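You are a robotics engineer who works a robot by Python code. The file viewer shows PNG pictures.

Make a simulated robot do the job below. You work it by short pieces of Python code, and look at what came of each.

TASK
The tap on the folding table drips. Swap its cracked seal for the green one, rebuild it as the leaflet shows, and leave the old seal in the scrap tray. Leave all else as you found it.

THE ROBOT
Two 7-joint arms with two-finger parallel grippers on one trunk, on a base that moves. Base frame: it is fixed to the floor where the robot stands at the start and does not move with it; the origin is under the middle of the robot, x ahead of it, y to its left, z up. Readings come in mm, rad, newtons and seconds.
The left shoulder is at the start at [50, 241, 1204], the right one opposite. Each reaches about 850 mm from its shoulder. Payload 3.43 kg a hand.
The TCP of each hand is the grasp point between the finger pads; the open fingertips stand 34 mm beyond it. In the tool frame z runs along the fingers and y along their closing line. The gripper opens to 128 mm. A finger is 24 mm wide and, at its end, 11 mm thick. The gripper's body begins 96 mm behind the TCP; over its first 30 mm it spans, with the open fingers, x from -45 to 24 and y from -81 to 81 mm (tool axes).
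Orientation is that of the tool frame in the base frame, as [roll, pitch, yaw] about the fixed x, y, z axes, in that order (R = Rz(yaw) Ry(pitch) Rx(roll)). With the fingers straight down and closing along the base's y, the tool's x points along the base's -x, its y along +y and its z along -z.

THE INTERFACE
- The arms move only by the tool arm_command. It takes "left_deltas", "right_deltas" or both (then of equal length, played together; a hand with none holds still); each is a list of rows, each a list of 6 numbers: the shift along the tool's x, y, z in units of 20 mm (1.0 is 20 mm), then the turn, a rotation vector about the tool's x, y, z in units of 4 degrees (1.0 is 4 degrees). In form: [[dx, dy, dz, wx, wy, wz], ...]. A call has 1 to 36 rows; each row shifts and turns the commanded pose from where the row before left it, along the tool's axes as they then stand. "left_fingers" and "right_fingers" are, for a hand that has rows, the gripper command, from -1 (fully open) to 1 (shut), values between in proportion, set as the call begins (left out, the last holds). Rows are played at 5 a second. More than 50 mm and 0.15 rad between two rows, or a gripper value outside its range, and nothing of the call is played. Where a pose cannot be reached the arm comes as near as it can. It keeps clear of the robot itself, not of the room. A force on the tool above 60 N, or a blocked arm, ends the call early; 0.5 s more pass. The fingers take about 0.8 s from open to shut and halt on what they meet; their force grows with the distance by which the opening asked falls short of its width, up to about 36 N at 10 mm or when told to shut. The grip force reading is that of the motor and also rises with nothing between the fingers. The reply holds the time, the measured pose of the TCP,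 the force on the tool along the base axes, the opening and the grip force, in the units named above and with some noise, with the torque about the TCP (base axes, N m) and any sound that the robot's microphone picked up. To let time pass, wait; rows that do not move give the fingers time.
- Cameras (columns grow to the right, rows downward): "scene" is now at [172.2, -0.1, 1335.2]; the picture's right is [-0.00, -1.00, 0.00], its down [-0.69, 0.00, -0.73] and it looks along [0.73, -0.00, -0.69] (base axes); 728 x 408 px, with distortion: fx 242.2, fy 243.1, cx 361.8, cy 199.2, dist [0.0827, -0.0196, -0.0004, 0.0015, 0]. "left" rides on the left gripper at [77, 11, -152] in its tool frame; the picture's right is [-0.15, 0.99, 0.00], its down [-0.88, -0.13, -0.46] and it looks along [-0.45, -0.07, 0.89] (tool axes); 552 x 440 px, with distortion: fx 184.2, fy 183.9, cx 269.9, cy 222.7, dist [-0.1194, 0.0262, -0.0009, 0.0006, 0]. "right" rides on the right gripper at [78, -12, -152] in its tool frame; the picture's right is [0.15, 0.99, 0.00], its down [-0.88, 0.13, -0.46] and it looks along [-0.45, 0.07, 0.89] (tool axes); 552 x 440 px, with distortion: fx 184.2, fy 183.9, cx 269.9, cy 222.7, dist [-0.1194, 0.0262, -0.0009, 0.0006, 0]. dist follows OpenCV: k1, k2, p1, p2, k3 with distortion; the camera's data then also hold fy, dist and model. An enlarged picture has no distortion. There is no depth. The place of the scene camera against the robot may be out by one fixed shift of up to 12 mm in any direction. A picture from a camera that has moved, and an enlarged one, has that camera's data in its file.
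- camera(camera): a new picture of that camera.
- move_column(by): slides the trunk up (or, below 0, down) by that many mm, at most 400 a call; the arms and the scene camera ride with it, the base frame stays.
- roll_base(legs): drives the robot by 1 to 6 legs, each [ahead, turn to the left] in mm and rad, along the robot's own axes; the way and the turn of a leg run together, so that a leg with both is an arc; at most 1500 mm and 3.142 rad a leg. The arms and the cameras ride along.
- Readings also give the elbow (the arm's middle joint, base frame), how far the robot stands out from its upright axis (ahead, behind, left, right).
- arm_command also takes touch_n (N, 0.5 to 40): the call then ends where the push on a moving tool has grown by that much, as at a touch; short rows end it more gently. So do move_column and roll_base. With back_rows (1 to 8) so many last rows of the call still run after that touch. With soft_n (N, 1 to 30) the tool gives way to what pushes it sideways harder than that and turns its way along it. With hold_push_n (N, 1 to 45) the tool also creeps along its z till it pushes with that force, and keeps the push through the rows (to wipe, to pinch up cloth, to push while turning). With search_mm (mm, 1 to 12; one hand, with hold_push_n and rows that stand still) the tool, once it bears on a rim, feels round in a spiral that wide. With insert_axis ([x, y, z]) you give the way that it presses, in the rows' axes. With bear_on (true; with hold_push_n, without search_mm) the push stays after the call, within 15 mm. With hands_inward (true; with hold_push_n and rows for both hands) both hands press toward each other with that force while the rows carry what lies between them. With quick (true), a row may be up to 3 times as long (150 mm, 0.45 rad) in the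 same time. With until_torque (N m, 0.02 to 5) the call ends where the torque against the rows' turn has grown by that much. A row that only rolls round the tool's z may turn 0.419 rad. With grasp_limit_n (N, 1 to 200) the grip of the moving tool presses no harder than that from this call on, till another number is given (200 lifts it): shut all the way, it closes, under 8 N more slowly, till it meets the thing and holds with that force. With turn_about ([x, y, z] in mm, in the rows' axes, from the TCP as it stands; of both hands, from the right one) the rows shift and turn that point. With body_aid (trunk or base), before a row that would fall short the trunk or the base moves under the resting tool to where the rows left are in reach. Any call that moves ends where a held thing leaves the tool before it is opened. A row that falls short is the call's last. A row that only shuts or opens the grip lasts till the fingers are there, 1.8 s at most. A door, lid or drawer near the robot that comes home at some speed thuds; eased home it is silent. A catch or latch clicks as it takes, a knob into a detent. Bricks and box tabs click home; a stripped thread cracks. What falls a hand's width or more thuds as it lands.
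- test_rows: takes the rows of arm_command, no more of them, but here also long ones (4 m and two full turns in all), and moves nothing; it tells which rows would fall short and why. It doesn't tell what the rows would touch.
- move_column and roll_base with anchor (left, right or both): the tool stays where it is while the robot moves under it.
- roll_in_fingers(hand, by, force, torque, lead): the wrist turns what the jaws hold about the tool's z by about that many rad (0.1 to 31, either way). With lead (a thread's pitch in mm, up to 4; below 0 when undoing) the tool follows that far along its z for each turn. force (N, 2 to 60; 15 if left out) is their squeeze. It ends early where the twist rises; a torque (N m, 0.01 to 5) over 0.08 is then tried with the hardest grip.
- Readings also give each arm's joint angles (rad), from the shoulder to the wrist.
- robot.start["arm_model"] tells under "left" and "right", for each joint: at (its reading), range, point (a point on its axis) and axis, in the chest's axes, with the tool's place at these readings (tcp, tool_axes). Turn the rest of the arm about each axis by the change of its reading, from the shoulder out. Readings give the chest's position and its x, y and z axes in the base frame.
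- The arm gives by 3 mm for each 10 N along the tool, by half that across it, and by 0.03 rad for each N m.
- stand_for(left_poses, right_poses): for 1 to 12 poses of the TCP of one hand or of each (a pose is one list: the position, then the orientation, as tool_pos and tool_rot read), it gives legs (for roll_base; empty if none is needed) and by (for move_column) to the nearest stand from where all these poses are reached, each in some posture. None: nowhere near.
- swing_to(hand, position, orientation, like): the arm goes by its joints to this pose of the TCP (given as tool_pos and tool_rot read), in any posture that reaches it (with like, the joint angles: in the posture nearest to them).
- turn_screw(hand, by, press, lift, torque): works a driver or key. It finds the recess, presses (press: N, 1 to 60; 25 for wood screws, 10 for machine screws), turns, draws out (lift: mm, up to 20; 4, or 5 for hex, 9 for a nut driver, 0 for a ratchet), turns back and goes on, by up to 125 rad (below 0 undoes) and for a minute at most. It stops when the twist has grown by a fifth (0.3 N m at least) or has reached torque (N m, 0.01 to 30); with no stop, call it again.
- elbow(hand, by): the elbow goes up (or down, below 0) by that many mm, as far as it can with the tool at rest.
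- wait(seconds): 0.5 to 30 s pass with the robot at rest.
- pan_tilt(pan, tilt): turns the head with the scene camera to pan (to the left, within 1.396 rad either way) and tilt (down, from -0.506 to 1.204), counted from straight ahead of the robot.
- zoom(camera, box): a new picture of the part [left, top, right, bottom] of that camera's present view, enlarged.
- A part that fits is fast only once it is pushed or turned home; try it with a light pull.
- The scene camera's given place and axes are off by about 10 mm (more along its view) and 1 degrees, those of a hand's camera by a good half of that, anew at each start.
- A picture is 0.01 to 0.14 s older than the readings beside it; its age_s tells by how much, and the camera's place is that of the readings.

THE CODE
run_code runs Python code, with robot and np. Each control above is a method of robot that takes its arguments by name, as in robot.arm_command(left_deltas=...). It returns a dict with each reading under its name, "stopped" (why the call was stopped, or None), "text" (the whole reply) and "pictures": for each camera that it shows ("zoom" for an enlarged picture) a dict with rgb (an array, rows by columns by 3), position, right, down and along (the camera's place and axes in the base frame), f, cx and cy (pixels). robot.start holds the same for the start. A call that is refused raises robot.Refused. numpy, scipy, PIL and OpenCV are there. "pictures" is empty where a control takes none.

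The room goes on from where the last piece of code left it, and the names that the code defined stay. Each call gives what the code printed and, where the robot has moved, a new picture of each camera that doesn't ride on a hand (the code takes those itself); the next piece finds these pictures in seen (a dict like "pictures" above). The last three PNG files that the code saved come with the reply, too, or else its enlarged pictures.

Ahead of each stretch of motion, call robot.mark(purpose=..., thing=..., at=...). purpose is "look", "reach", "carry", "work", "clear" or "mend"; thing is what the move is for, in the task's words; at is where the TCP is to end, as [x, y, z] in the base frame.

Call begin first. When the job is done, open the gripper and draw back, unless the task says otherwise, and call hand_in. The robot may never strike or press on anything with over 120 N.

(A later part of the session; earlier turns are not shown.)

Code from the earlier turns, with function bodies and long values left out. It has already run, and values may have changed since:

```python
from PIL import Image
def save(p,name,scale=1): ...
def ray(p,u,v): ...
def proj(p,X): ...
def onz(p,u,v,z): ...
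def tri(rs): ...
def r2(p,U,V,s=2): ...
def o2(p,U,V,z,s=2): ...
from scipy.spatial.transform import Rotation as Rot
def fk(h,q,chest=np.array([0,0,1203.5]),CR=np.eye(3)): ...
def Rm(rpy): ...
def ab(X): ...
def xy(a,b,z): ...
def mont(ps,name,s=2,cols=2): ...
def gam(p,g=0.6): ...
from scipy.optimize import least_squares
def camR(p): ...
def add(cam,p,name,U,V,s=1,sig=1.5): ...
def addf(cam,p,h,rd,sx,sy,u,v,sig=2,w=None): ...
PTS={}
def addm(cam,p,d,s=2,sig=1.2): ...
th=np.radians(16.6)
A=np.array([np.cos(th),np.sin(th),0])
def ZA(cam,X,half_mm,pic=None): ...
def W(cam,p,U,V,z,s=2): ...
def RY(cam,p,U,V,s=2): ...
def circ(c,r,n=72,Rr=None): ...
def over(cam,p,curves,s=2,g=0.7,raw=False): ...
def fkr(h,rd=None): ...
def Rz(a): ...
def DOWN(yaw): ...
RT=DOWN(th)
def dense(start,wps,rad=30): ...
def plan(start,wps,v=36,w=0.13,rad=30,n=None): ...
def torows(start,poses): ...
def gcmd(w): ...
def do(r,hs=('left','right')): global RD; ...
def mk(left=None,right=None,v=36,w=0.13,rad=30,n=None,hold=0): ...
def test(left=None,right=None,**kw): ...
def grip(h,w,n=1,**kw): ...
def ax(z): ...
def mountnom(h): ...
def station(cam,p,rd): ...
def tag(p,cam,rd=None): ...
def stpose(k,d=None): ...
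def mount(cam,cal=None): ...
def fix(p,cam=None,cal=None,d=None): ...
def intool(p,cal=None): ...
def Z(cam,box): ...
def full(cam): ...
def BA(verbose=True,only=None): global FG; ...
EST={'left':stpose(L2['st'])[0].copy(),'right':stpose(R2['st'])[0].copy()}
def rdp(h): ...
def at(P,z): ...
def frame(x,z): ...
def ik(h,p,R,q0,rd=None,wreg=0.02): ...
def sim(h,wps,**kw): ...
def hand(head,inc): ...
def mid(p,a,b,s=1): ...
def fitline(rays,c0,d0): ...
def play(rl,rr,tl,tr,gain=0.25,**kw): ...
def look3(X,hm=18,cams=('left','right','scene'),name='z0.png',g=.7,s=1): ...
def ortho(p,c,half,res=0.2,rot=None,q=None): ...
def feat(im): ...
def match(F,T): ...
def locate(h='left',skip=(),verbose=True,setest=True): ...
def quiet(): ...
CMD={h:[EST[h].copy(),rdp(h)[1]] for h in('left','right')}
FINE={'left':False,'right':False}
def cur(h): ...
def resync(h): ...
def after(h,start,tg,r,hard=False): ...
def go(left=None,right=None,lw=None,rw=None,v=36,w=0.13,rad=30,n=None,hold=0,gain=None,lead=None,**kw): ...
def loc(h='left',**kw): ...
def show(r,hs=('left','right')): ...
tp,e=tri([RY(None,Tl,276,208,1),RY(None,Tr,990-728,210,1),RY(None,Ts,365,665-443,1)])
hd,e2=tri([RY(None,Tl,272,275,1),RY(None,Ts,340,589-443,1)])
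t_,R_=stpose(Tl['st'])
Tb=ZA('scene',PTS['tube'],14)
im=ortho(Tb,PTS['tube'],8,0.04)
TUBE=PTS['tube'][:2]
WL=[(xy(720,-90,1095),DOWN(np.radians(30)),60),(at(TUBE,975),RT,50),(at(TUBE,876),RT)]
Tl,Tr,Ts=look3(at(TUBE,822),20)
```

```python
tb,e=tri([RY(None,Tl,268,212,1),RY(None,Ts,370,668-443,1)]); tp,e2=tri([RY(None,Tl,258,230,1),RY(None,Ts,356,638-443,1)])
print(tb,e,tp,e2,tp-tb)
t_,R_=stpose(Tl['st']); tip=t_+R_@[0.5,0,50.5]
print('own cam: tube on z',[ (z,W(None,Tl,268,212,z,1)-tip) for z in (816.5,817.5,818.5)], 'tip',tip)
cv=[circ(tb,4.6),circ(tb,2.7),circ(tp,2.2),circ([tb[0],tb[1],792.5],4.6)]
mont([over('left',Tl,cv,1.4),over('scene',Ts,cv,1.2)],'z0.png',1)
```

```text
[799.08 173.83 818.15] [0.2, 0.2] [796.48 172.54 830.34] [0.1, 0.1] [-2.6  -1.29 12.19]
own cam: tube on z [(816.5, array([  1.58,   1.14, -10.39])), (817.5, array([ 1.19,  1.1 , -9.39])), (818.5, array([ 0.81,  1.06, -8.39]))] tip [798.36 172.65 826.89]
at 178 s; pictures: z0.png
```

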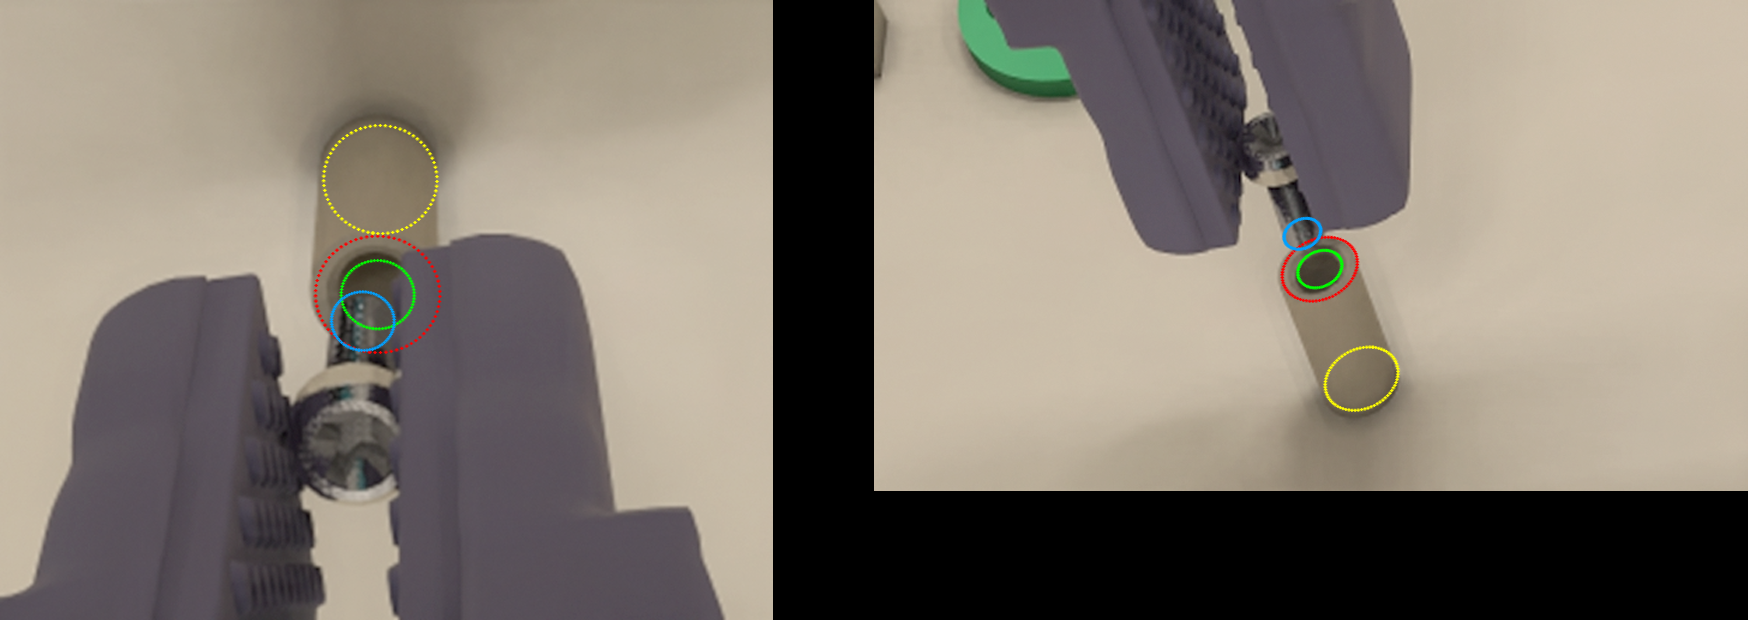

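```python
p0,R0_=cur('left'); p1=p0+[0.8,1.0,-4]; 
go(left=[(p1,R0_,1),(np.array([p1[0],p1[1],p0[2]-27.5]),R0_)],v=4,touch_n=3)
Tl,Tr,Ts=look3(at(TUBE,820),20)
```

```text
rows 10
t 180.2 STOPPED: stopped in row 9 (left hand): the force on the tool changed by as much as was asked; the commanded pose now lies on the row's line, as far along as the tool got chest z 1205.8
 left: pos [799.7 175.5 852.3] z_ax [-0.003, -0.0, -1.0] yaw 16.48 F [-0.7, -0.8, 0.8] T [-0.01, 0.01, 0.0] w 8.0 gf 25.3 elbow_ab [ 665.  193. 1143.] q [1.33, 0.61, -1.59, 1.51, 1.38, -1.4, 1.1]
   left reading-target [0.06 0.68 3.52] rot err mrad [-0.24  2.59 -1.81]
at 180 s; pictures: scene, z0.png
```

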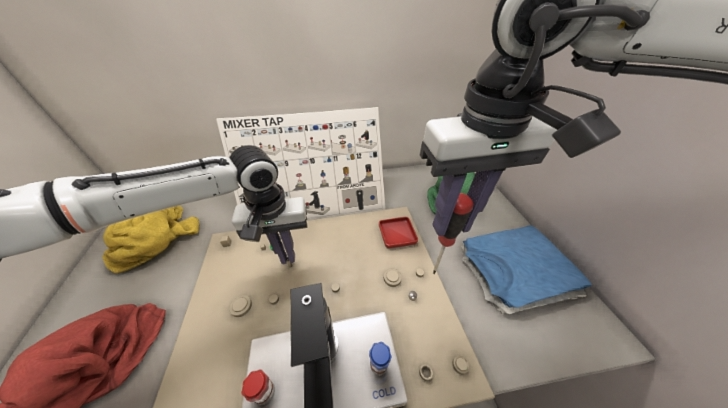

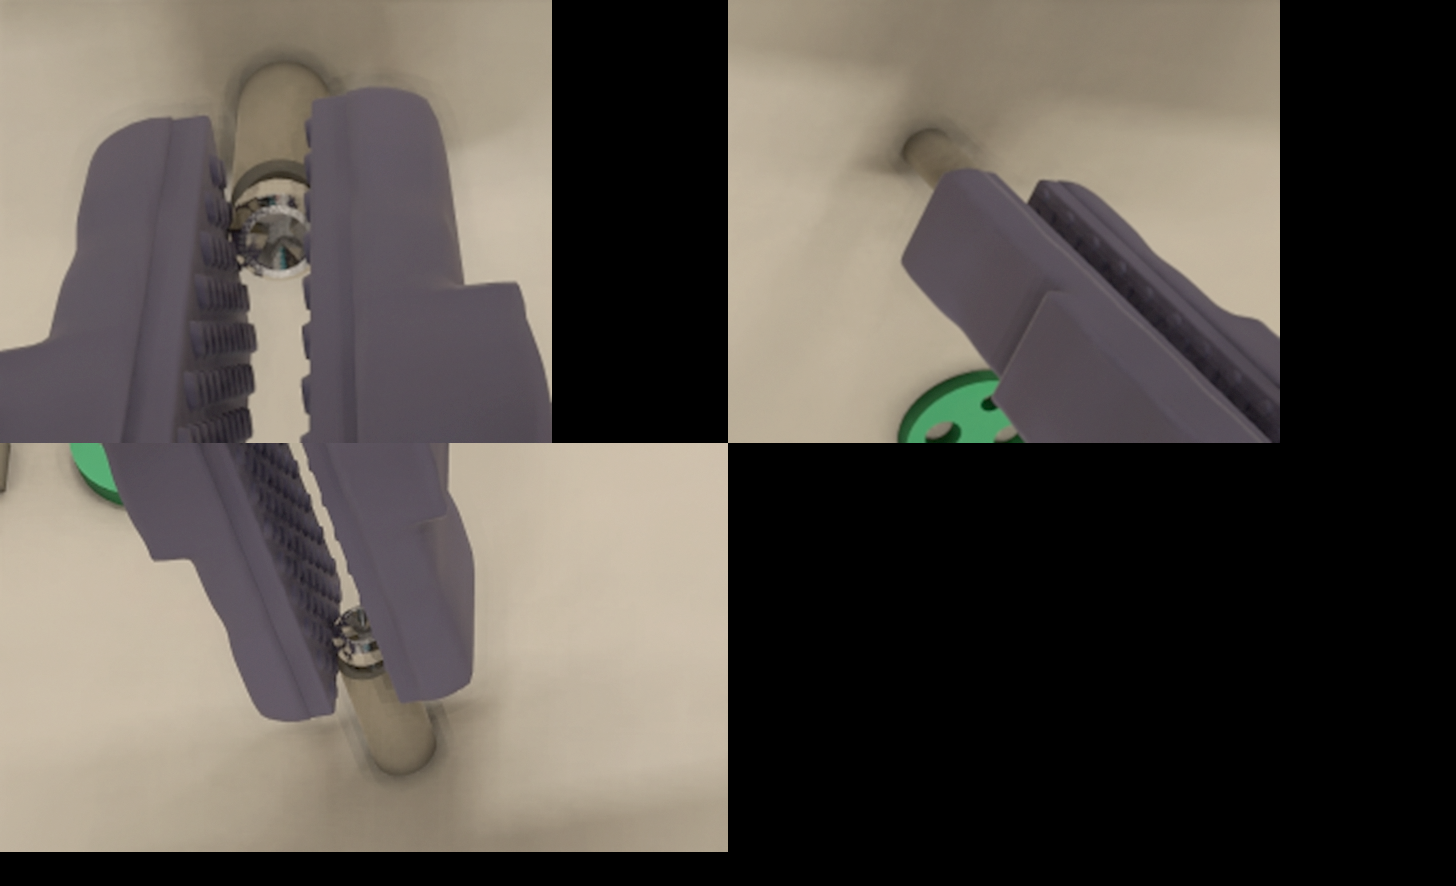

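```python
SCREW_TCP=np.array([799.3,174.3,852.3]); TUBE_REF=Tl
robot.mark(purpose="clear",thing="the lever's screw",at=at(TUBE,900).tolist())
grip('left',20)
Tl=ZA('left',at(TUBE,820),20); SCREW_PIC=Tl
RLEV=DOWN(np.radians(18.6)); LEVC=np.array([626.0,49.1])
robot.mark(purpose="reach",thing="the tap's lever",at=at(LEVC,1034).tolist())
go([(at(TUBE,975),RT,50),(xy(715,-95,1100),RT,60),(at(LEVC,1110),RLEV,25),(at(LEVC,1064),RLEV)],lw=58)
loc()
T2=ZA('left',at(LEVC,1012)-A*15,55); T3=ZA('right',ax(995),38); T4=ZA('scene',at(PTS['tube'],815),25)
mont([gam(Tl),gam(T2),gam(T3,.5),gam(T4)],'z0.png',1)
```

```text
t 180.9  chest z 1205.8
 left: pos [799.8 175.6 852.2] z_ax [-0.001, 0.001, -1.0] yaw 16.59 F [-0.2, 0.2, -0.4] T [0.05, -0.01, -0.03] w 19.9 gf 0.1 elbow_ab [ 665.  193. 1143.] q [1.33, 0.61, -1.59, 1.51, 1.38, -1.4, 1.1]
rows 14
t 184.2  chest z 1207.2
 left: pos [ 625.7   49.  1065.8] z_ax [-0.001, 0.002, -1.0] yaw 18.43 F [-0.2, -0.3, 0.4] T [-0.01, 0.0, -0.01] w 58.1 gf 0.0 elbow_ab [ 677.  160. 1266.] q [1.77, 0.5, -1.43, 2.14, 1.85, -1.68, 1.88]
   left reading-target [-0.3 -0.1  1.8] rot err mrad [ 2.46  0.82 -3.04]
locate left [ 626.06   49.21 1066.01] (reading [ 625.7   49.  1065.8] EST [ 625.94   49.08 1064.36] ) n 11 rms mm 0.04 z_ax [0.0002, 0.0005, -1.0]
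at 184 s; pictures: scene, z0.png
```

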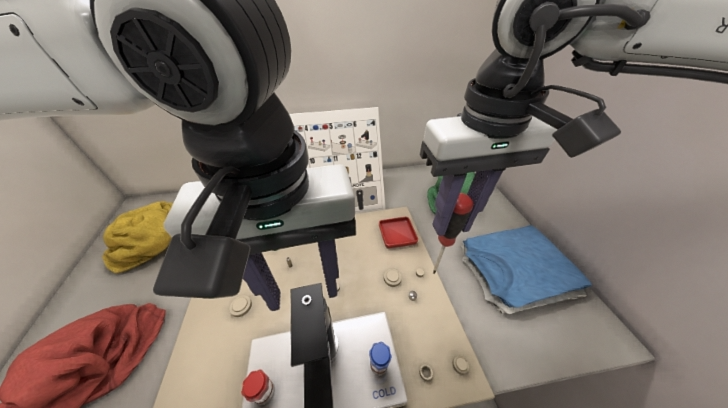

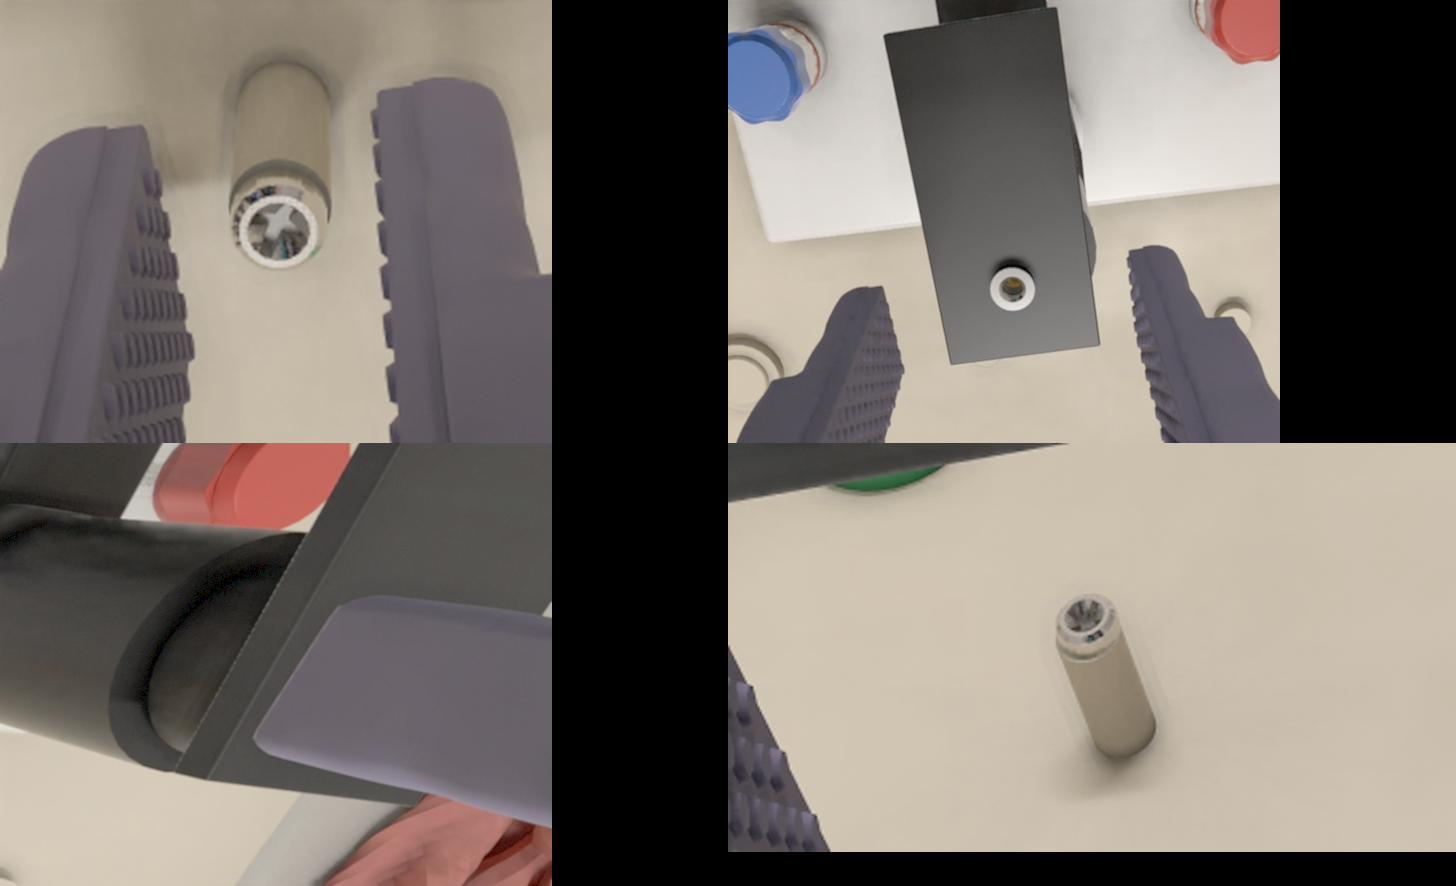

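```python
T5=ZA('scene',at(LEVC,1012)-A*22,55); T6=ZA('right',ax(965),55)
cs={k:W(None,T2,u-728,v,1012,1) for k,(u,v) in dict(FR=(884,35),FL=(1056,8),BR=(951,364),BL=(1099,346)).items()}
print({k:ab(v) for k,v in cs.items()}); d_=(cs['BR']+cs['BL']-cs['FR']-cs['FL'])/2; print('yaw',np.degrees(np.arctan2(d_[1],d_[0])),np.linalg.norm(d_),np.linalg.norm(cs['FR']-cs['FL']),np.linalg.norm(cs['BR']-cs['BL']))
def fitcirc(obs,x0,fixed={}):
    "obs: list of (pic,u,v); x=(cx,cy,z,r)"
    free=[i for i in range(4) if i not in fixed]
    def un(y):
        x=np.array(x0,float); x[free]=y
        for i,v in fixed.items(): x[i]=v
        return x
    def f(y):
        x=un(y); return [np.linalg.norm(W(None,p,u,v,x[2],1)[:2]-x[:2])-x[3] for p,u,v in obs]
    s=least_squares(f,np.array(x0,float)[free]); return un(s.x),s.fun
fx={0:626.5,1:49.5}
print('sleeve top',fitcirc([(T3,u,v-443) for u,v in [(295,533),(240,545),(190,580),(140,635),(113,690),(112,725),(135,758),(168,771)]],[626.5,49.5,985,24],fx))
print('hub bottom',fitcirc([(T3,u,v-443) for u,v in [(275,575),(235,585),(195,612),(160,655),(148,695),(155,728),(182,750)]],[626.5,49.5,988,18],fx))
print('plate thickness',[ (z,W(None,T3,175,771-443,z,1)-W(None,T3,208,779-443,1012.6,1)) for z in (1005,1006,1007)])
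mont([gam(T6,.45),gam(T5,.6)],'z0.png',1.3)
```

```text
{'FR': array([ 549.2 , -153.83, 1012.  ]), 'FL': array([ 547.99, -113.33, 1012.  ]), 'BR': array([ 636.35, -152.06, 1012.  ]), 'BL': array([ 635.77, -110.58, 1012.  ])}
yaw 18.08090928280746 87.49001976862179 40.526649085626445 41.48356246273957
sleeve top (array([626.5 ,  49.5 , 987.02,  23.57]), array([-0.41,  0.35, -0.4 , -0.45,  0.33,  0.5 ,  0.09, -0.01]))
hub bottom (array([626.5 ,  49.5 , 988.46,  17.91]), array([-1.81, -0.62, -0.03,  0.44,  0.44,  0.55,  1.02]))
plate thickness [(1005, array([ 0.02,  1.61, -7.6 ])), (1006, array([ 0.22,  0.49, -6.6 ])), (1007, array([ 0.42, -0.63, -5.6 ]))]
at 184 s; pictures: z0.png
```

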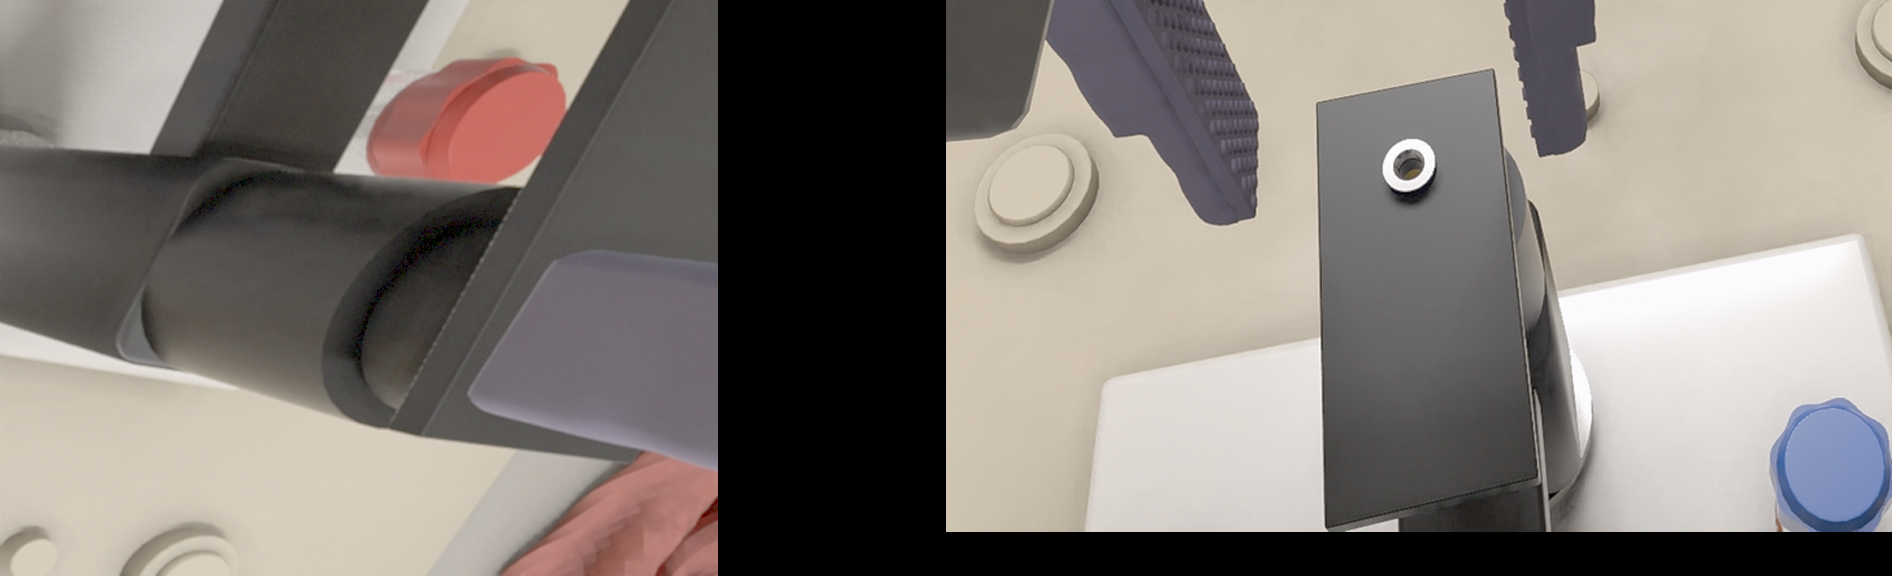

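```python
RLEV=DOWN(np.radians(18.1))
go([(at(LEVC,1034.5),RLEV)],v=10)
grip('left',0)
loc(); LEV_GRIP=(EST['left'].copy(),RLEV); FINE['left']=False
LEVP0=ZA('left',at(LEVC,1012)-A*15,55)
robot.mark(purpose="work",thing="the tap's lever",at=at(LEVC,1070).tolist())
p0,R0_=cur('left')
go([(p0+[0,0,36],R0_)],v=6)
loc()
T2=ZA('left',at(LEVC,1048)-A*15,55); T3=ZA('right',ax(1005),40); T4=ZA('scene',ax(1010),45)
mont([gam(LEVP0),gam(T2),gam(T3,.5),gam(T4)],'z0.png',1)
```

```text
rows 6
t 185.7  chest z 1207.2
 left: pos [ 627.5   48.9 1034.6] z_ax [-0.001, 0.002, -1.0] yaw 18.43 F [0.3, -0.5, 0.6] T [0.0, -0.01, -0.05] w 58.1 gf 0.2 elbow_ab [ 679.  159. 1248.] q [1.71, 0.51, -1.48, 2.17, 1.76, -1.63, 1.89]
   left reading-target [ 1.5 -0.2  0.1] rot err mrad [2.46 0.81 5.69]
t 186.9  chest z 1207.2
 left: pos [ 626.8   49.  1034. ] z_ax [0.001, 0.001, -1.0] yaw 17.91 F [0.0, -0.3, 0.7] T [0.0, -0.03, 0.0] w 41.1 gf 35.9 elbow_ab [ 679.  159. 1248.] q [1.71, 0.51, -1.48, 2.17, 1.76, -1.63, 1.88]
locate left [ 626.49   48.83 1034.39] (reading [ 626.8   49.  1034. ] EST [ 626.2    48.95 1033.2 ] ) n 12 rms mm 0.05 z_ax [0.0014, 0.0001, -1.0]
rows 9
t 189.0  chest z 1207.2
 left: pos [ 626.5   49.7 1069.2] z_ax [0.002, 0.001, -1.0] yaw 17.91 F [-0.1, 0.1, -0.9] T [0.0, -0.04, 0.02] w 41.1 gf 36.0 elbow_ab [ 678.  163. 1263.] q [1.77, 0.5, -1.41, 2.14, 1.85, -1.69, 1.87]
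   left reading-target [ 0.3   0.75 -0.  ] rot err mrad [ 0.81 -1.84 -4.16]
locate left [ 626.54   49.51 1069.76] (reading [ 626.5   49.7 1069.2] EST [ 626.26   49.1  1069.2 ] ) n 12 rms mm 0.03 z_ax [0.002, -0.0003, -1.0]
at 189 s; pictures: scene, z0.png
```

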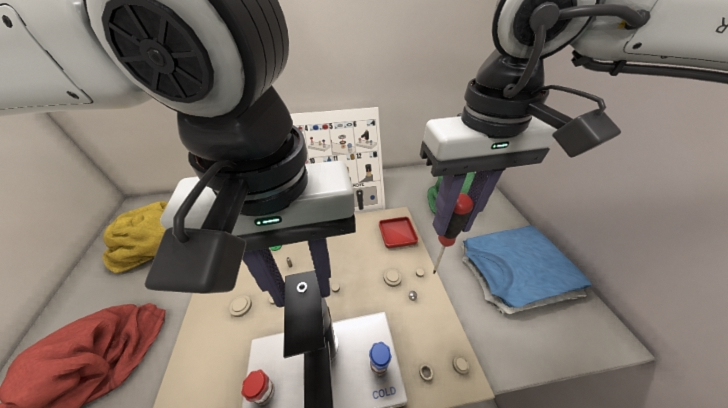

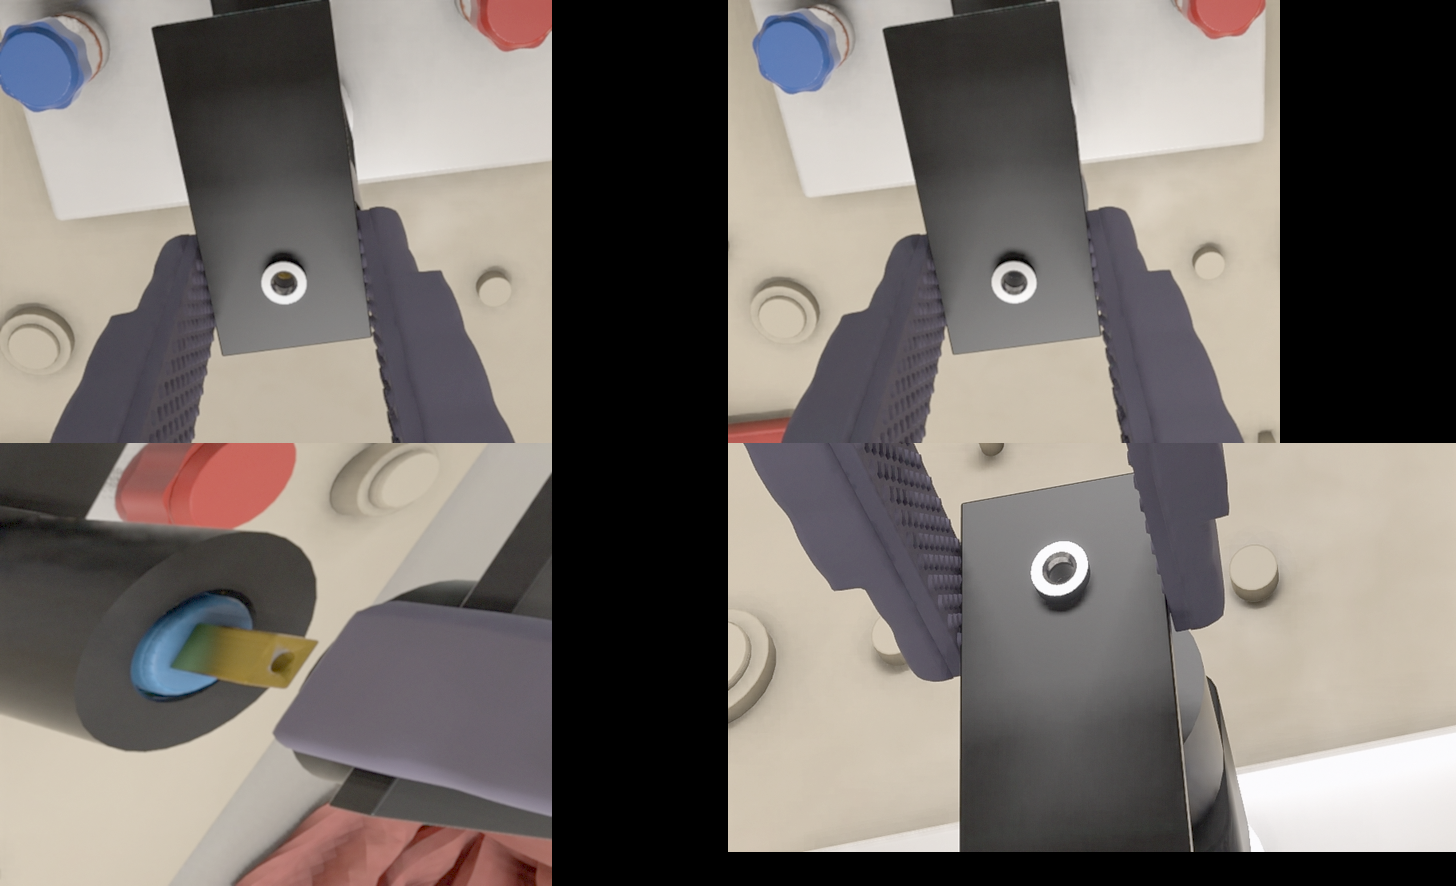

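```python
ZB=792.6
PLACE=dict(lever=xy(835,-200,0)[:2],sleeve=xy(810,45,0)[:2],nut=xy(880,-115,0)[:2],cart=xy(685,75,0)[:2],pink=PTS['postL'][:2].copy(),white=xy(790,-115,0)[:2])
STEM_PIC=T3
def touchdown(z_lo,h='left',v=2.0,f=3):
    p,R=cur(h); return go(**{h:[(np.array([p[0],p[1],z_lo]),R)]},v=v,touch_n=f)
FINE['left']=False
P=PLACE['lever']
WL=[(xy(730,-165,1085),RT,40),(at(P,1040),RT,70),(at(P,845),RT)]
sim('left',WL); test(WL)
robot.mark(purpose="carry",thing="the tap's lever",at=at(P,839).tolist())
go(WL)
touchdown(833)
T2=ZA('left',at(P,815)-A*15,55); T3=ZA('right',at(P,810),50); T4=ZA('scene',at(P,810),45)
mont([gam(T2),gam(T3,.5),gam(T4)],'z0.png',1)
```

```text
0 [ 1.77  0.49 -1.42  2.09  1.84 -1.69  1.84] err 0.0 elbow [ 679.  158. 1265.] wrist [ 626. -135. 1307.]
3 [ 1.76  0.41 -1.45  1.7   1.77 -1.73  1.51] err 0.0 elbow [ 685.  131. 1264.] wrist [ 722. -163. 1317.]
6 [ 1.69  0.24 -1.53  1.27  1.66 -1.67  1.22] err 0.0 elbow [ 692.   80. 1244.] wrist [ 814. -193. 1276.]
9 [ 1.53  0.2  -1.61  1.15  1.55 -1.51  1.15] err 0.0 elbow [ 693.   64. 1193.] wrist [ 835. -200. 1174.]
12 [ 1.39  0.16 -1.68  1.07  1.48 -1.37  1.11] err 0.0 elbow [ 687.   54. 1150.] wrist [ 835. -200. 1087.]
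end [ 1.38  0.16 -1.68  1.06  1.47 -1.36  1.11] err 0.0 elbow [ 687.   53. 1146.] wrist [ 835. -200. 1081.]
every row is in reach
rows 14
t 192.3  chest z 1207.5
 left: pos [856.   46.4 843.1] z_ax [0.002, 0.001, -1.0] yaw 16.71 F [0.9, -0.3, -0.6] T [-0.03, -0.01, -0.06] w 41.1 gf 35.8 elbow_ab [ 685.   48. 1145.] q [1.38, 0.16, -1.68, 1.06, 1.47, -1.35, 1.11]
   left reading-target [-1.34 -0.49 -1.9 ] rot err mrad [ 1.14 -1.75  1.87]
rows 9
t 194.2 STOPPED: stopped in row 7 (left hand): the force on the tool changed by as much as was asked; the commanded pose now lies on the row's line, as far along as the tool got chest z 1207.5
 left: pos [856.4  45.1 836.8] z_ax [0.002, 0.0, -1.0] yaw 16.71 F [0.1, 0.4, 0.3] T [-0.05, -0.01, 0.01] w 41.1 gf 35.8 elbow_ab [ 682.   50. 1144.] q [1.36, 0.15, -1.68, 1.04, 1.46, -1.35, 1.11]
   left reading-target [-0.67 -1.69  3.8 ] rot err mrad [-0.17 -1.82  1.59]
at 194 s; pictures: scene, z0.png
```

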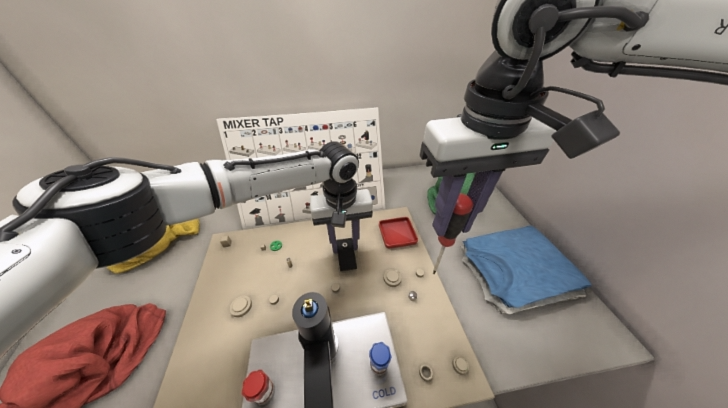

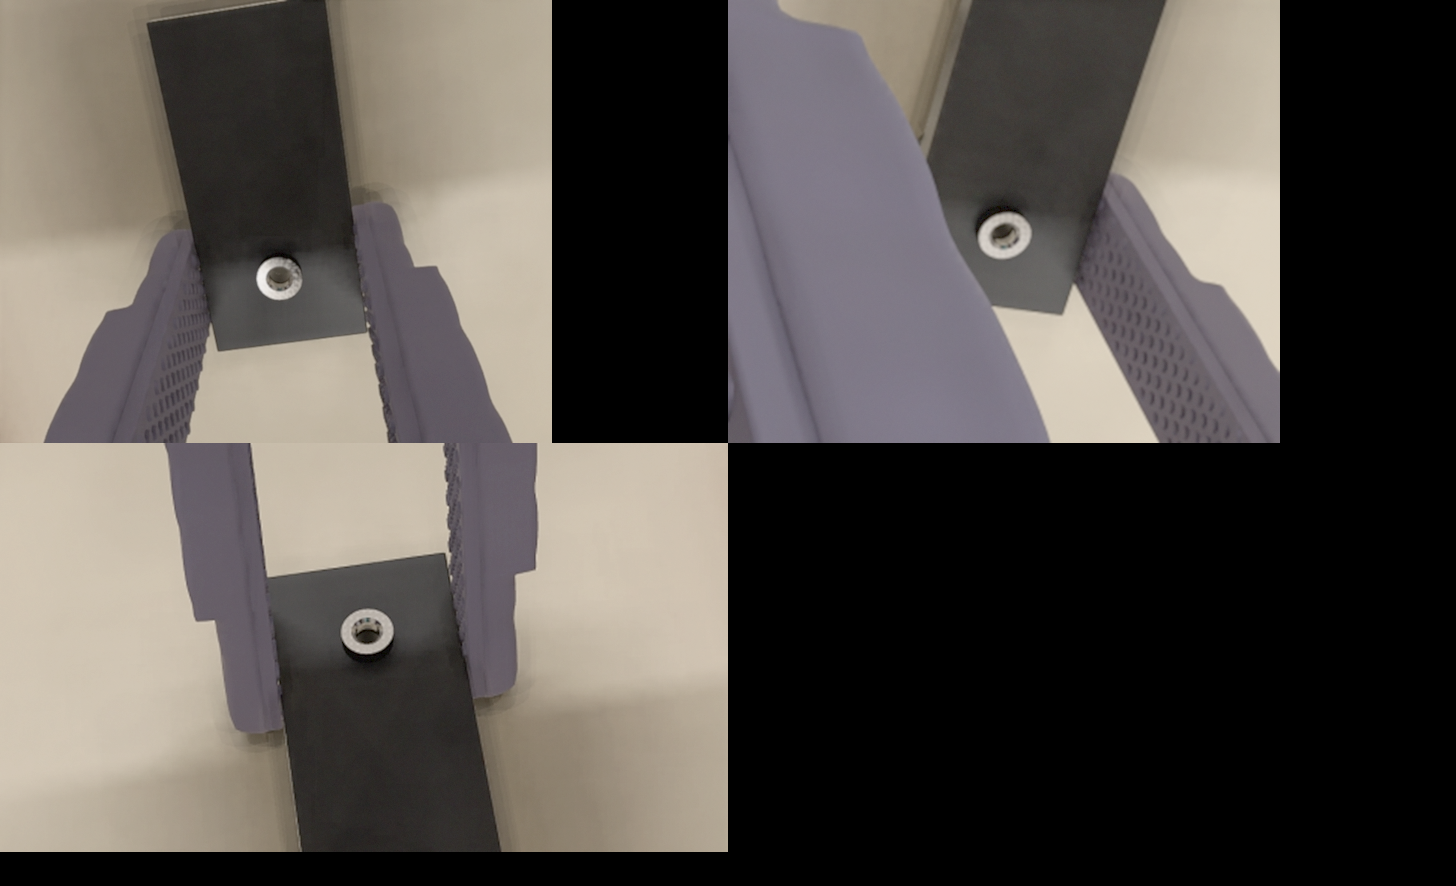

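```python
SET={}; SET['lever']=dict(cmd=cur('left'),pic_held=T2)
robot.mark(purpose="clear",thing="the tap's lever",at=at(P,900).tolist())
grip('left',56)
T2b=ZA('left',at(P,815)-A*15,55); SET['lever']['pic']=T2b
Ss=ZA('scene',ax(995),30); Sr=ZA('right',ax(995),30)
mont([gam(T2b),gam(Sr,.6),gam(Ss,.6)],'z0.png',1.2)
```

```text
t 195.0  chest z 1207.5
 left: pos [856.4  45.1 836.7] z_ax [0.002, 0.0, -1.0] yaw 16.71 F [0.2, 0.5, 0.7] T [0.05, 0.02, -0.03] w 56.3 gf 0.0 elbow_ab [ 682.   50. 1144.] q [1.36, 0.15, -1.68, 1.04, 1.46, -1.35, 1.11]
at 195 s; pictures: scene, z0.png
```

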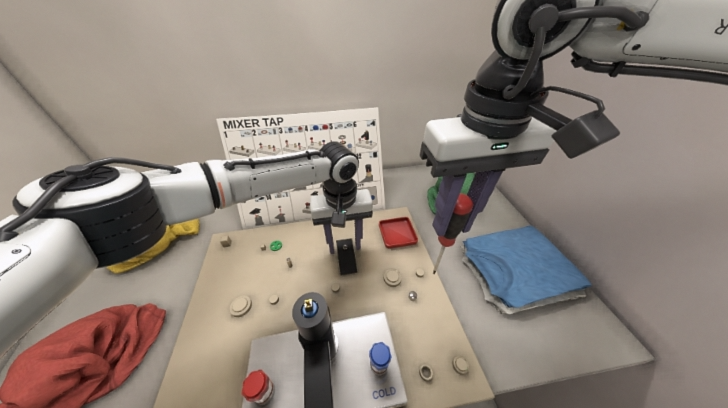

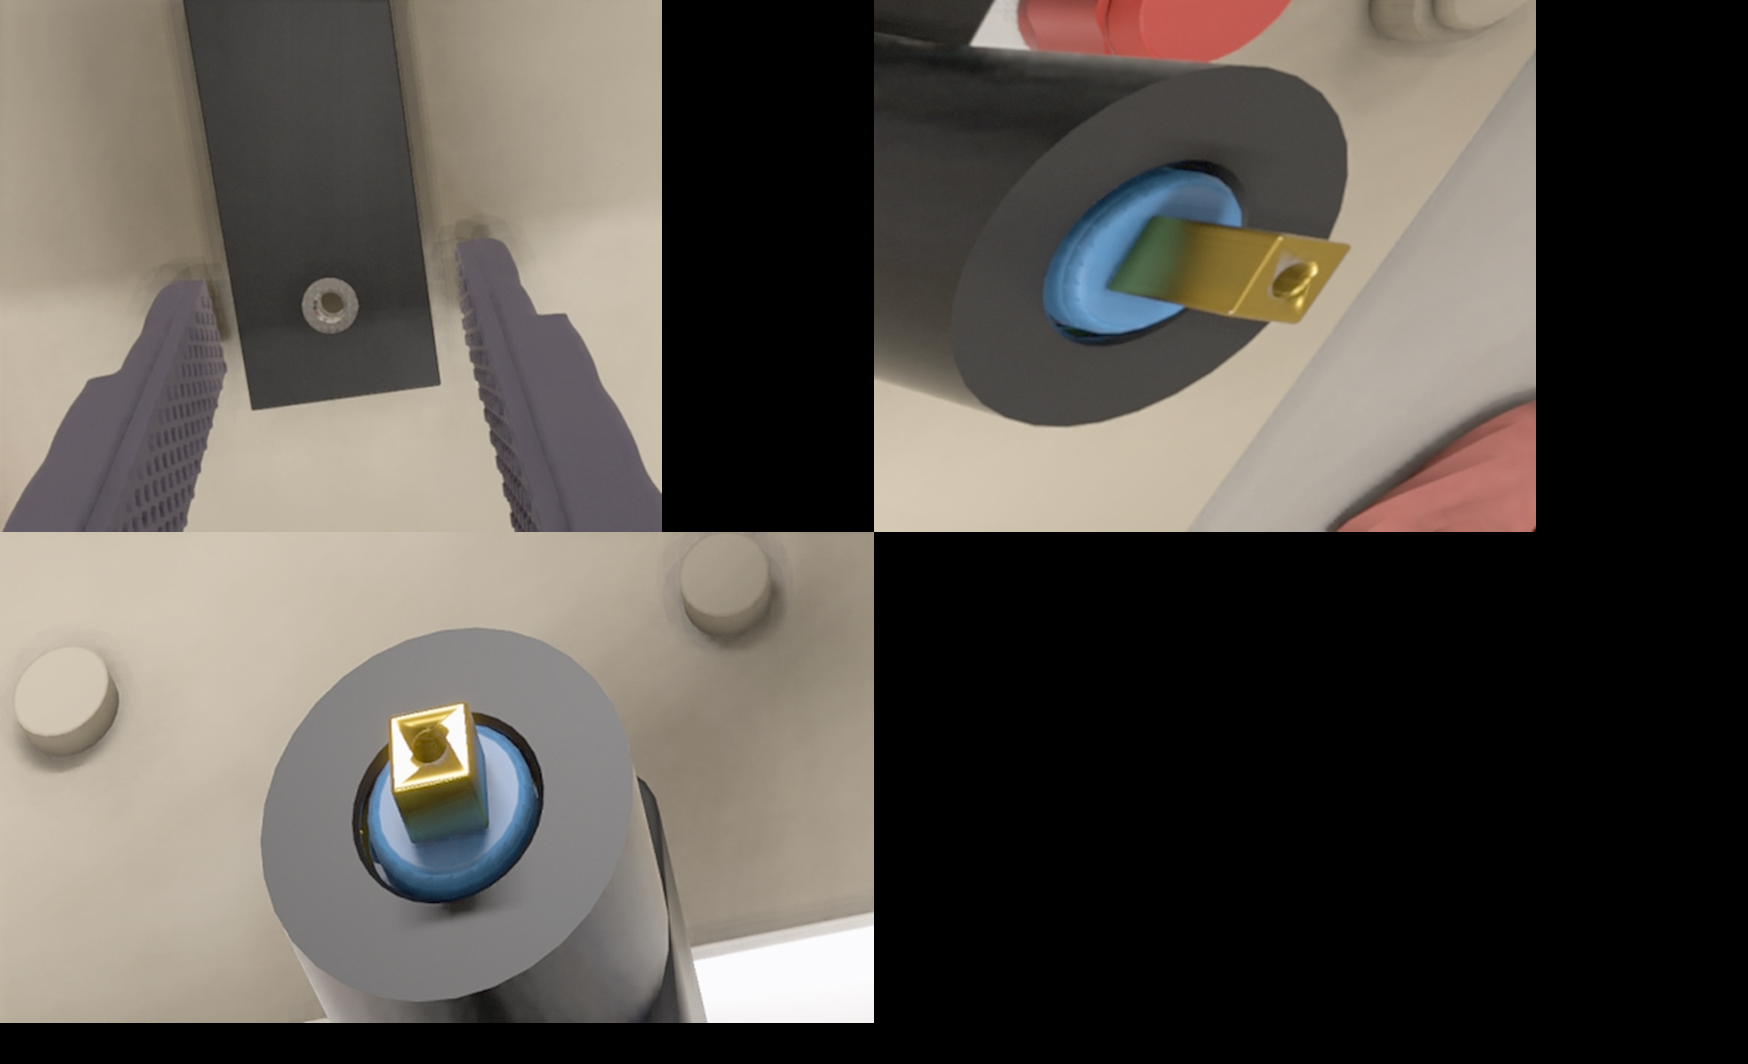

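```python
La=ZA('left',at(P,815)-A*28,62); Lb=ZA('scene',at(P,810)-A*25,42); Lc=ZA('right',at(P,810)-A*25,60)
mont([gam(La,.6),gam(Lc,.6),gam(Lb,.6)],'z0.png',1.2)
print('stem',tri([RY(None,Ss,431,745-532,1.2),RY(None,Sr,1289-874,280,1.2)]))
sc=[tri([RY(None,Ss,a,b-532,1.2),RY(None,Sr,c-874,d,1.2)]) for a,b,c,d in [(389,717,1299,323),(469,703,1227,315),(471,775,1281,236),(393,791,1351,244)]]
print([ (ab(x[0]),x[1]) for x in sc])
print('sleeve top',fitcirc([(Ss,u/1.2,(v-532)/1.2) for u,v in [(478,628),(262,840),(420,1001),(632,790),(330,690),(590,680),(560,930),(300,945)]]+[(Sr,(u-874)/1.2,v/1.2) for u,v in [(1250,67),(1347,160),(1060,427),(952,320),(1090,130),(1200,370)]],[626.5,49.5,987,23.5]))
```

```text
stem (array([ 626.86,   49.08, 1004.46]), [0.2, 0.2])
[(array([ 619.35, -126.95, 1004.36]), [0.2, 0.2]), (array([ 619.56, -136.8 , 1004.36]), [0.0, 0.0]), (array([ 610.09, -136.81, 1004.48]), [0.2, 0.2]), (array([ 609.81, -127.33, 1004.32]), [0.3, 0.3])]
sleeve top (array([627.04,  49.92, 986.16,  23.3 ]), array([ 0.48,  0.23,  0.46,  0.46,  0.29,  0.1 , -0.74,  0.03,  0.46,  0.34,  0.02,  0.15, -0.91, -1.37]))
at 195 s; pictures: z0.png
```

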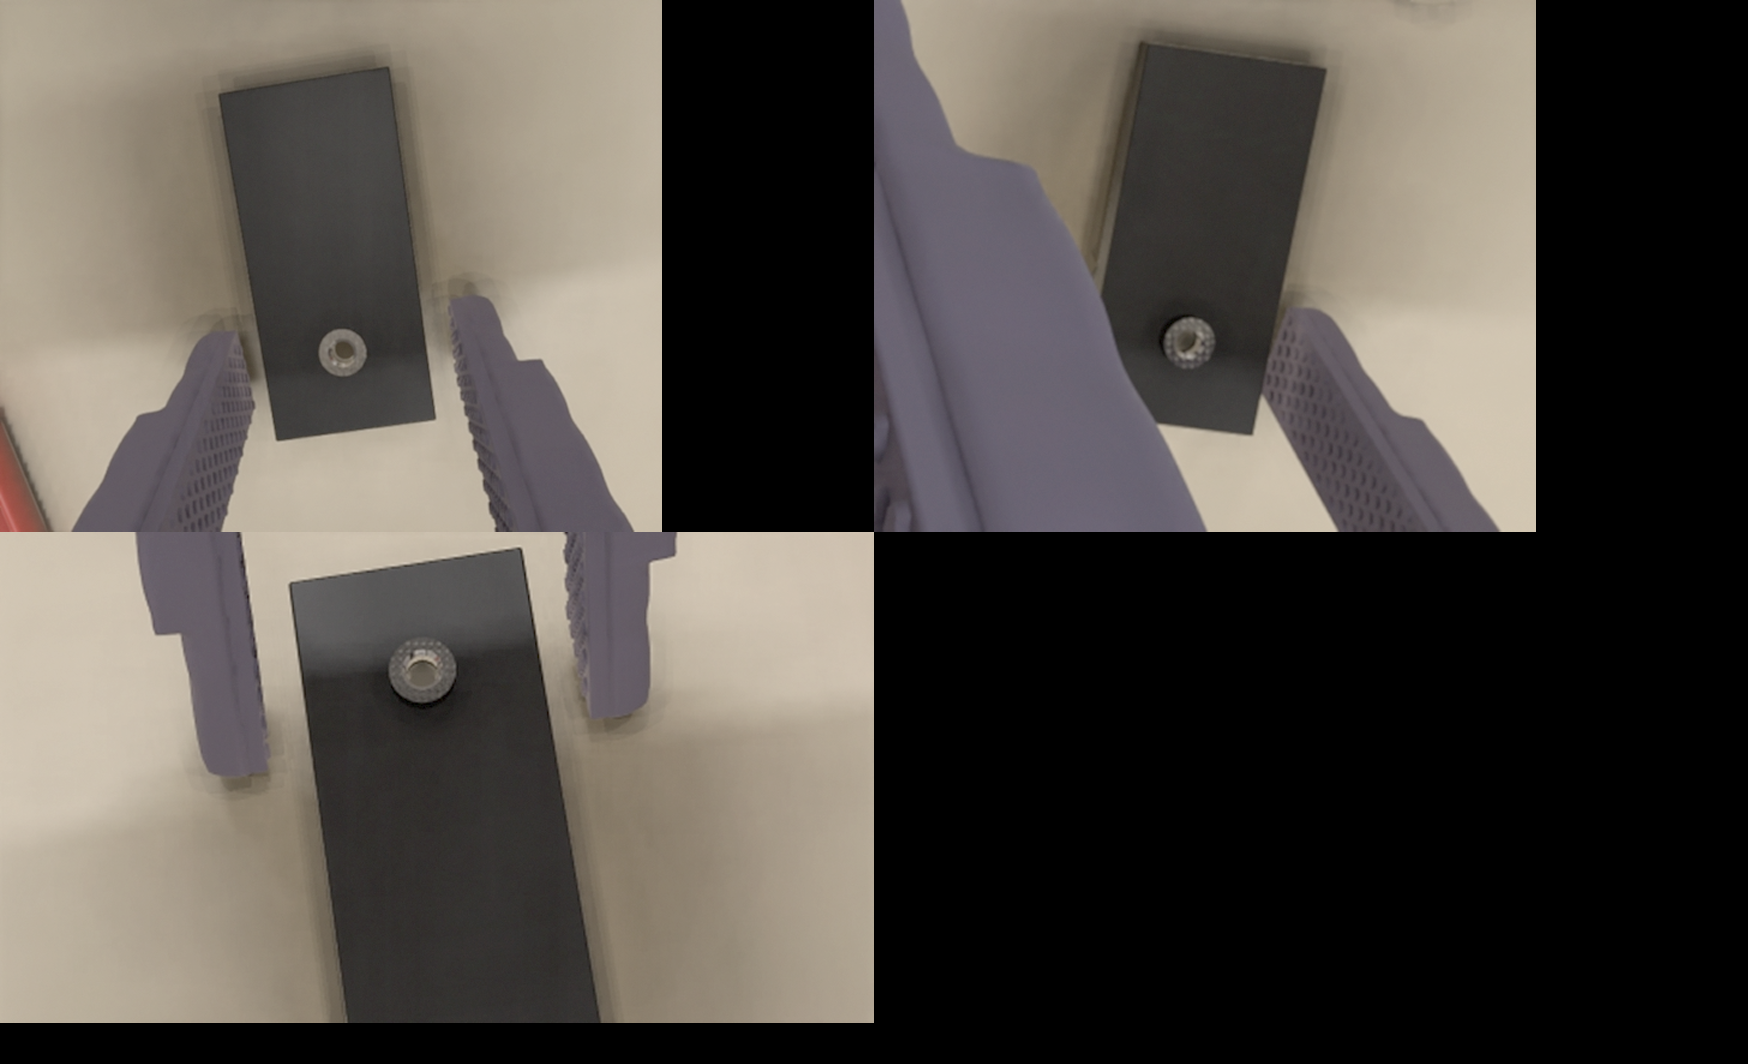

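```python
LEVM=dict(FR=[-65.2,-20.7,0],FL=[-65.2,20.7,0],BR=[21.1,-20.7,0],BL=[21.1,20.7,0],boss=[0,0,4.2])
def fitbody(obs,M,t0,R0,tool=False):
    def f(x):
        R=Rot.from_rotvec(x[3:]).as_matrix()@R0; r=[]
        for p,k,u,v in obs:
            q=intool(p) if tool else fix(p); X=x[:3]+R@M[k]
            r+=list((proj(q,X)-[u,v])/q['f']*((X-q['position'])@q['along']))
        return r
    s=least_squares(f,np.concatenate([t0,np.zeros(3)]),x_scale=[1,1,1,.02,.02,.02]); return s.x[:3],Rot.from_rotvec(s.x[3:]).as_matrix()@R0,s.fun
def sc_(p,d,s,du=0,dv=0): return [(p,k,(u-du+.5)/s-.5,(v-dv+.5)/s-.5) for k,(u,v) in d.items()]
ob=sc_(La,dict(FR=(219,95),FL=(389,67),BR=(277,440),BL=(436,420),boss=(342,353)),1.2)+sc_(Lc,dict(FR=(1145,43),FL=(1327,69),BL=(1253,435),boss=(1190,343)),1.2,874)+sc_(Lb,dict(BL=(290,584),BR=(522,548),boss=(422,670)),1.2,0,532)
for o in (ob,ob[:5]):
    t,R,e=fitbody(o,LEVM,at(P,815),Rz(th)); print(t,ab(t),Rot.from_matrix(R).as_euler('xyz',degrees=True),np.abs(e).max())
LEV_T,LEV_R,_=fitbody(ob,LEVM,at(P,815),Rz(th))
o=sc_(LEVP0,dict(FR=(152,29),FL=(329,0),BR=(222,355),BL=(371,337),boss=(284,282)),1)
t,R,e=fitbody(o,LEVM,at(LEVC,1012),Rz(th)); print('on tap',t,Rot.from_matrix(R).as_euler('xyz',degrees=True),np.abs(e).max())
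```

```text
[848.96  43.28 817.76] [ 825.94 -201.06  817.76] [  0.94 -17.86  16.81] 0.6657863379149687
[849.62  43.26 817.23] [ 826.57 -201.27  817.23] [  1.67 -16.32  16.59] 0.1718770173601898
on tap [ 625.48   48.35 1012.45] [ 1.1  -3.02 17.91] 0.17262036868947564
at 195 s; pictures: none, as the robot has not moved
```

```python
AX=np.array([626.8,49.5])
robot.mark(purpose="reach",thing="the tap's black sleeve",at=ax(995).tolist())
go([(at(P,1000),RT,70),(xy(715,-160,1085),RT,40),(ax(1090),RT,25),(ax(1036),RT)],lw=64)
loc()
go([(ax(995),RT)],v=12)
grip('left',0)
loc(); SLV_GRIP=EST['left'].copy(); FINE['left']=False
SLV_P0=ZA('left',ax(986),36); mont([gam(SLV_P0,.6),gam(ZA('right',ax(960),45),.5)],'z0.png',1.2)
```

```text
rows 15
t 198.4  chest z 1205.1
 left: pos [ 626.    50.2 1036.1] z_ax [-0.0, 0.001, -1.0] yaw 16.71 F [1.0, 0.4, 0.4] T [0.04, -0.03, 0.01] w 64.2 gf 0.0 elbow_ab [ 679.  162. 1248.] q [1.72, 0.51, -1.47, 2.17, 1.77, -1.64, 1.86]
   left reading-target [-0.8  0.7  0.1] rot err mrad [0.57 0.17 1.87]
locate left [ 625.88   49.96 1036.55] (reading [ 626.    50.2 1036.1] EST [ 626.64   49.64 1036.02] ) n 10 rms mm 0.04 z_ax [-0.0001, 0.0012, -1.0]
rows 6
t 199.9  chest z 1205.1
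 left: pos [629.   48.7 996.1] z_ax [0.0, -0.001, -1.0] yaw 16.71 F [0.8, -1.0, -0.8] T [-0.04, 0.01, -0.03] w 64.2 gf 0.0 elbow_ab [ 686.  158. 1225.] q [1.64, 0.51, -1.54, 2.19, 1.66, -1.59, 1.86]
   left reading-target [ 2.2 -0.8  1.1] rot err mrad [-0.57 -0.17  1.87]
t 201.3  chest z 1205.1
 left: pos [628.9  48.8 996.1] z_ax [-0.0, 0.001, -1.0] yaw 16.71 F [-0.3, -0.2, 0.4] T [0.0, 0.0, -0.03] w 46.9 gf 36.1 elbow_ab [ 686.  158. 1225.] q [1.64, 0.51, -1.54, 2.19, 1.66, -1.59, 1.86]
locate left [627.55  49.56 995.88] (reading [628.9  48.8 996.1] EST [627.85  49.08 994.8 ] ) n 12 rms mm 0.1 z_ax [0.001, 0.0014, -1.0]
at 201 s; pictures: scene, z0.png
```

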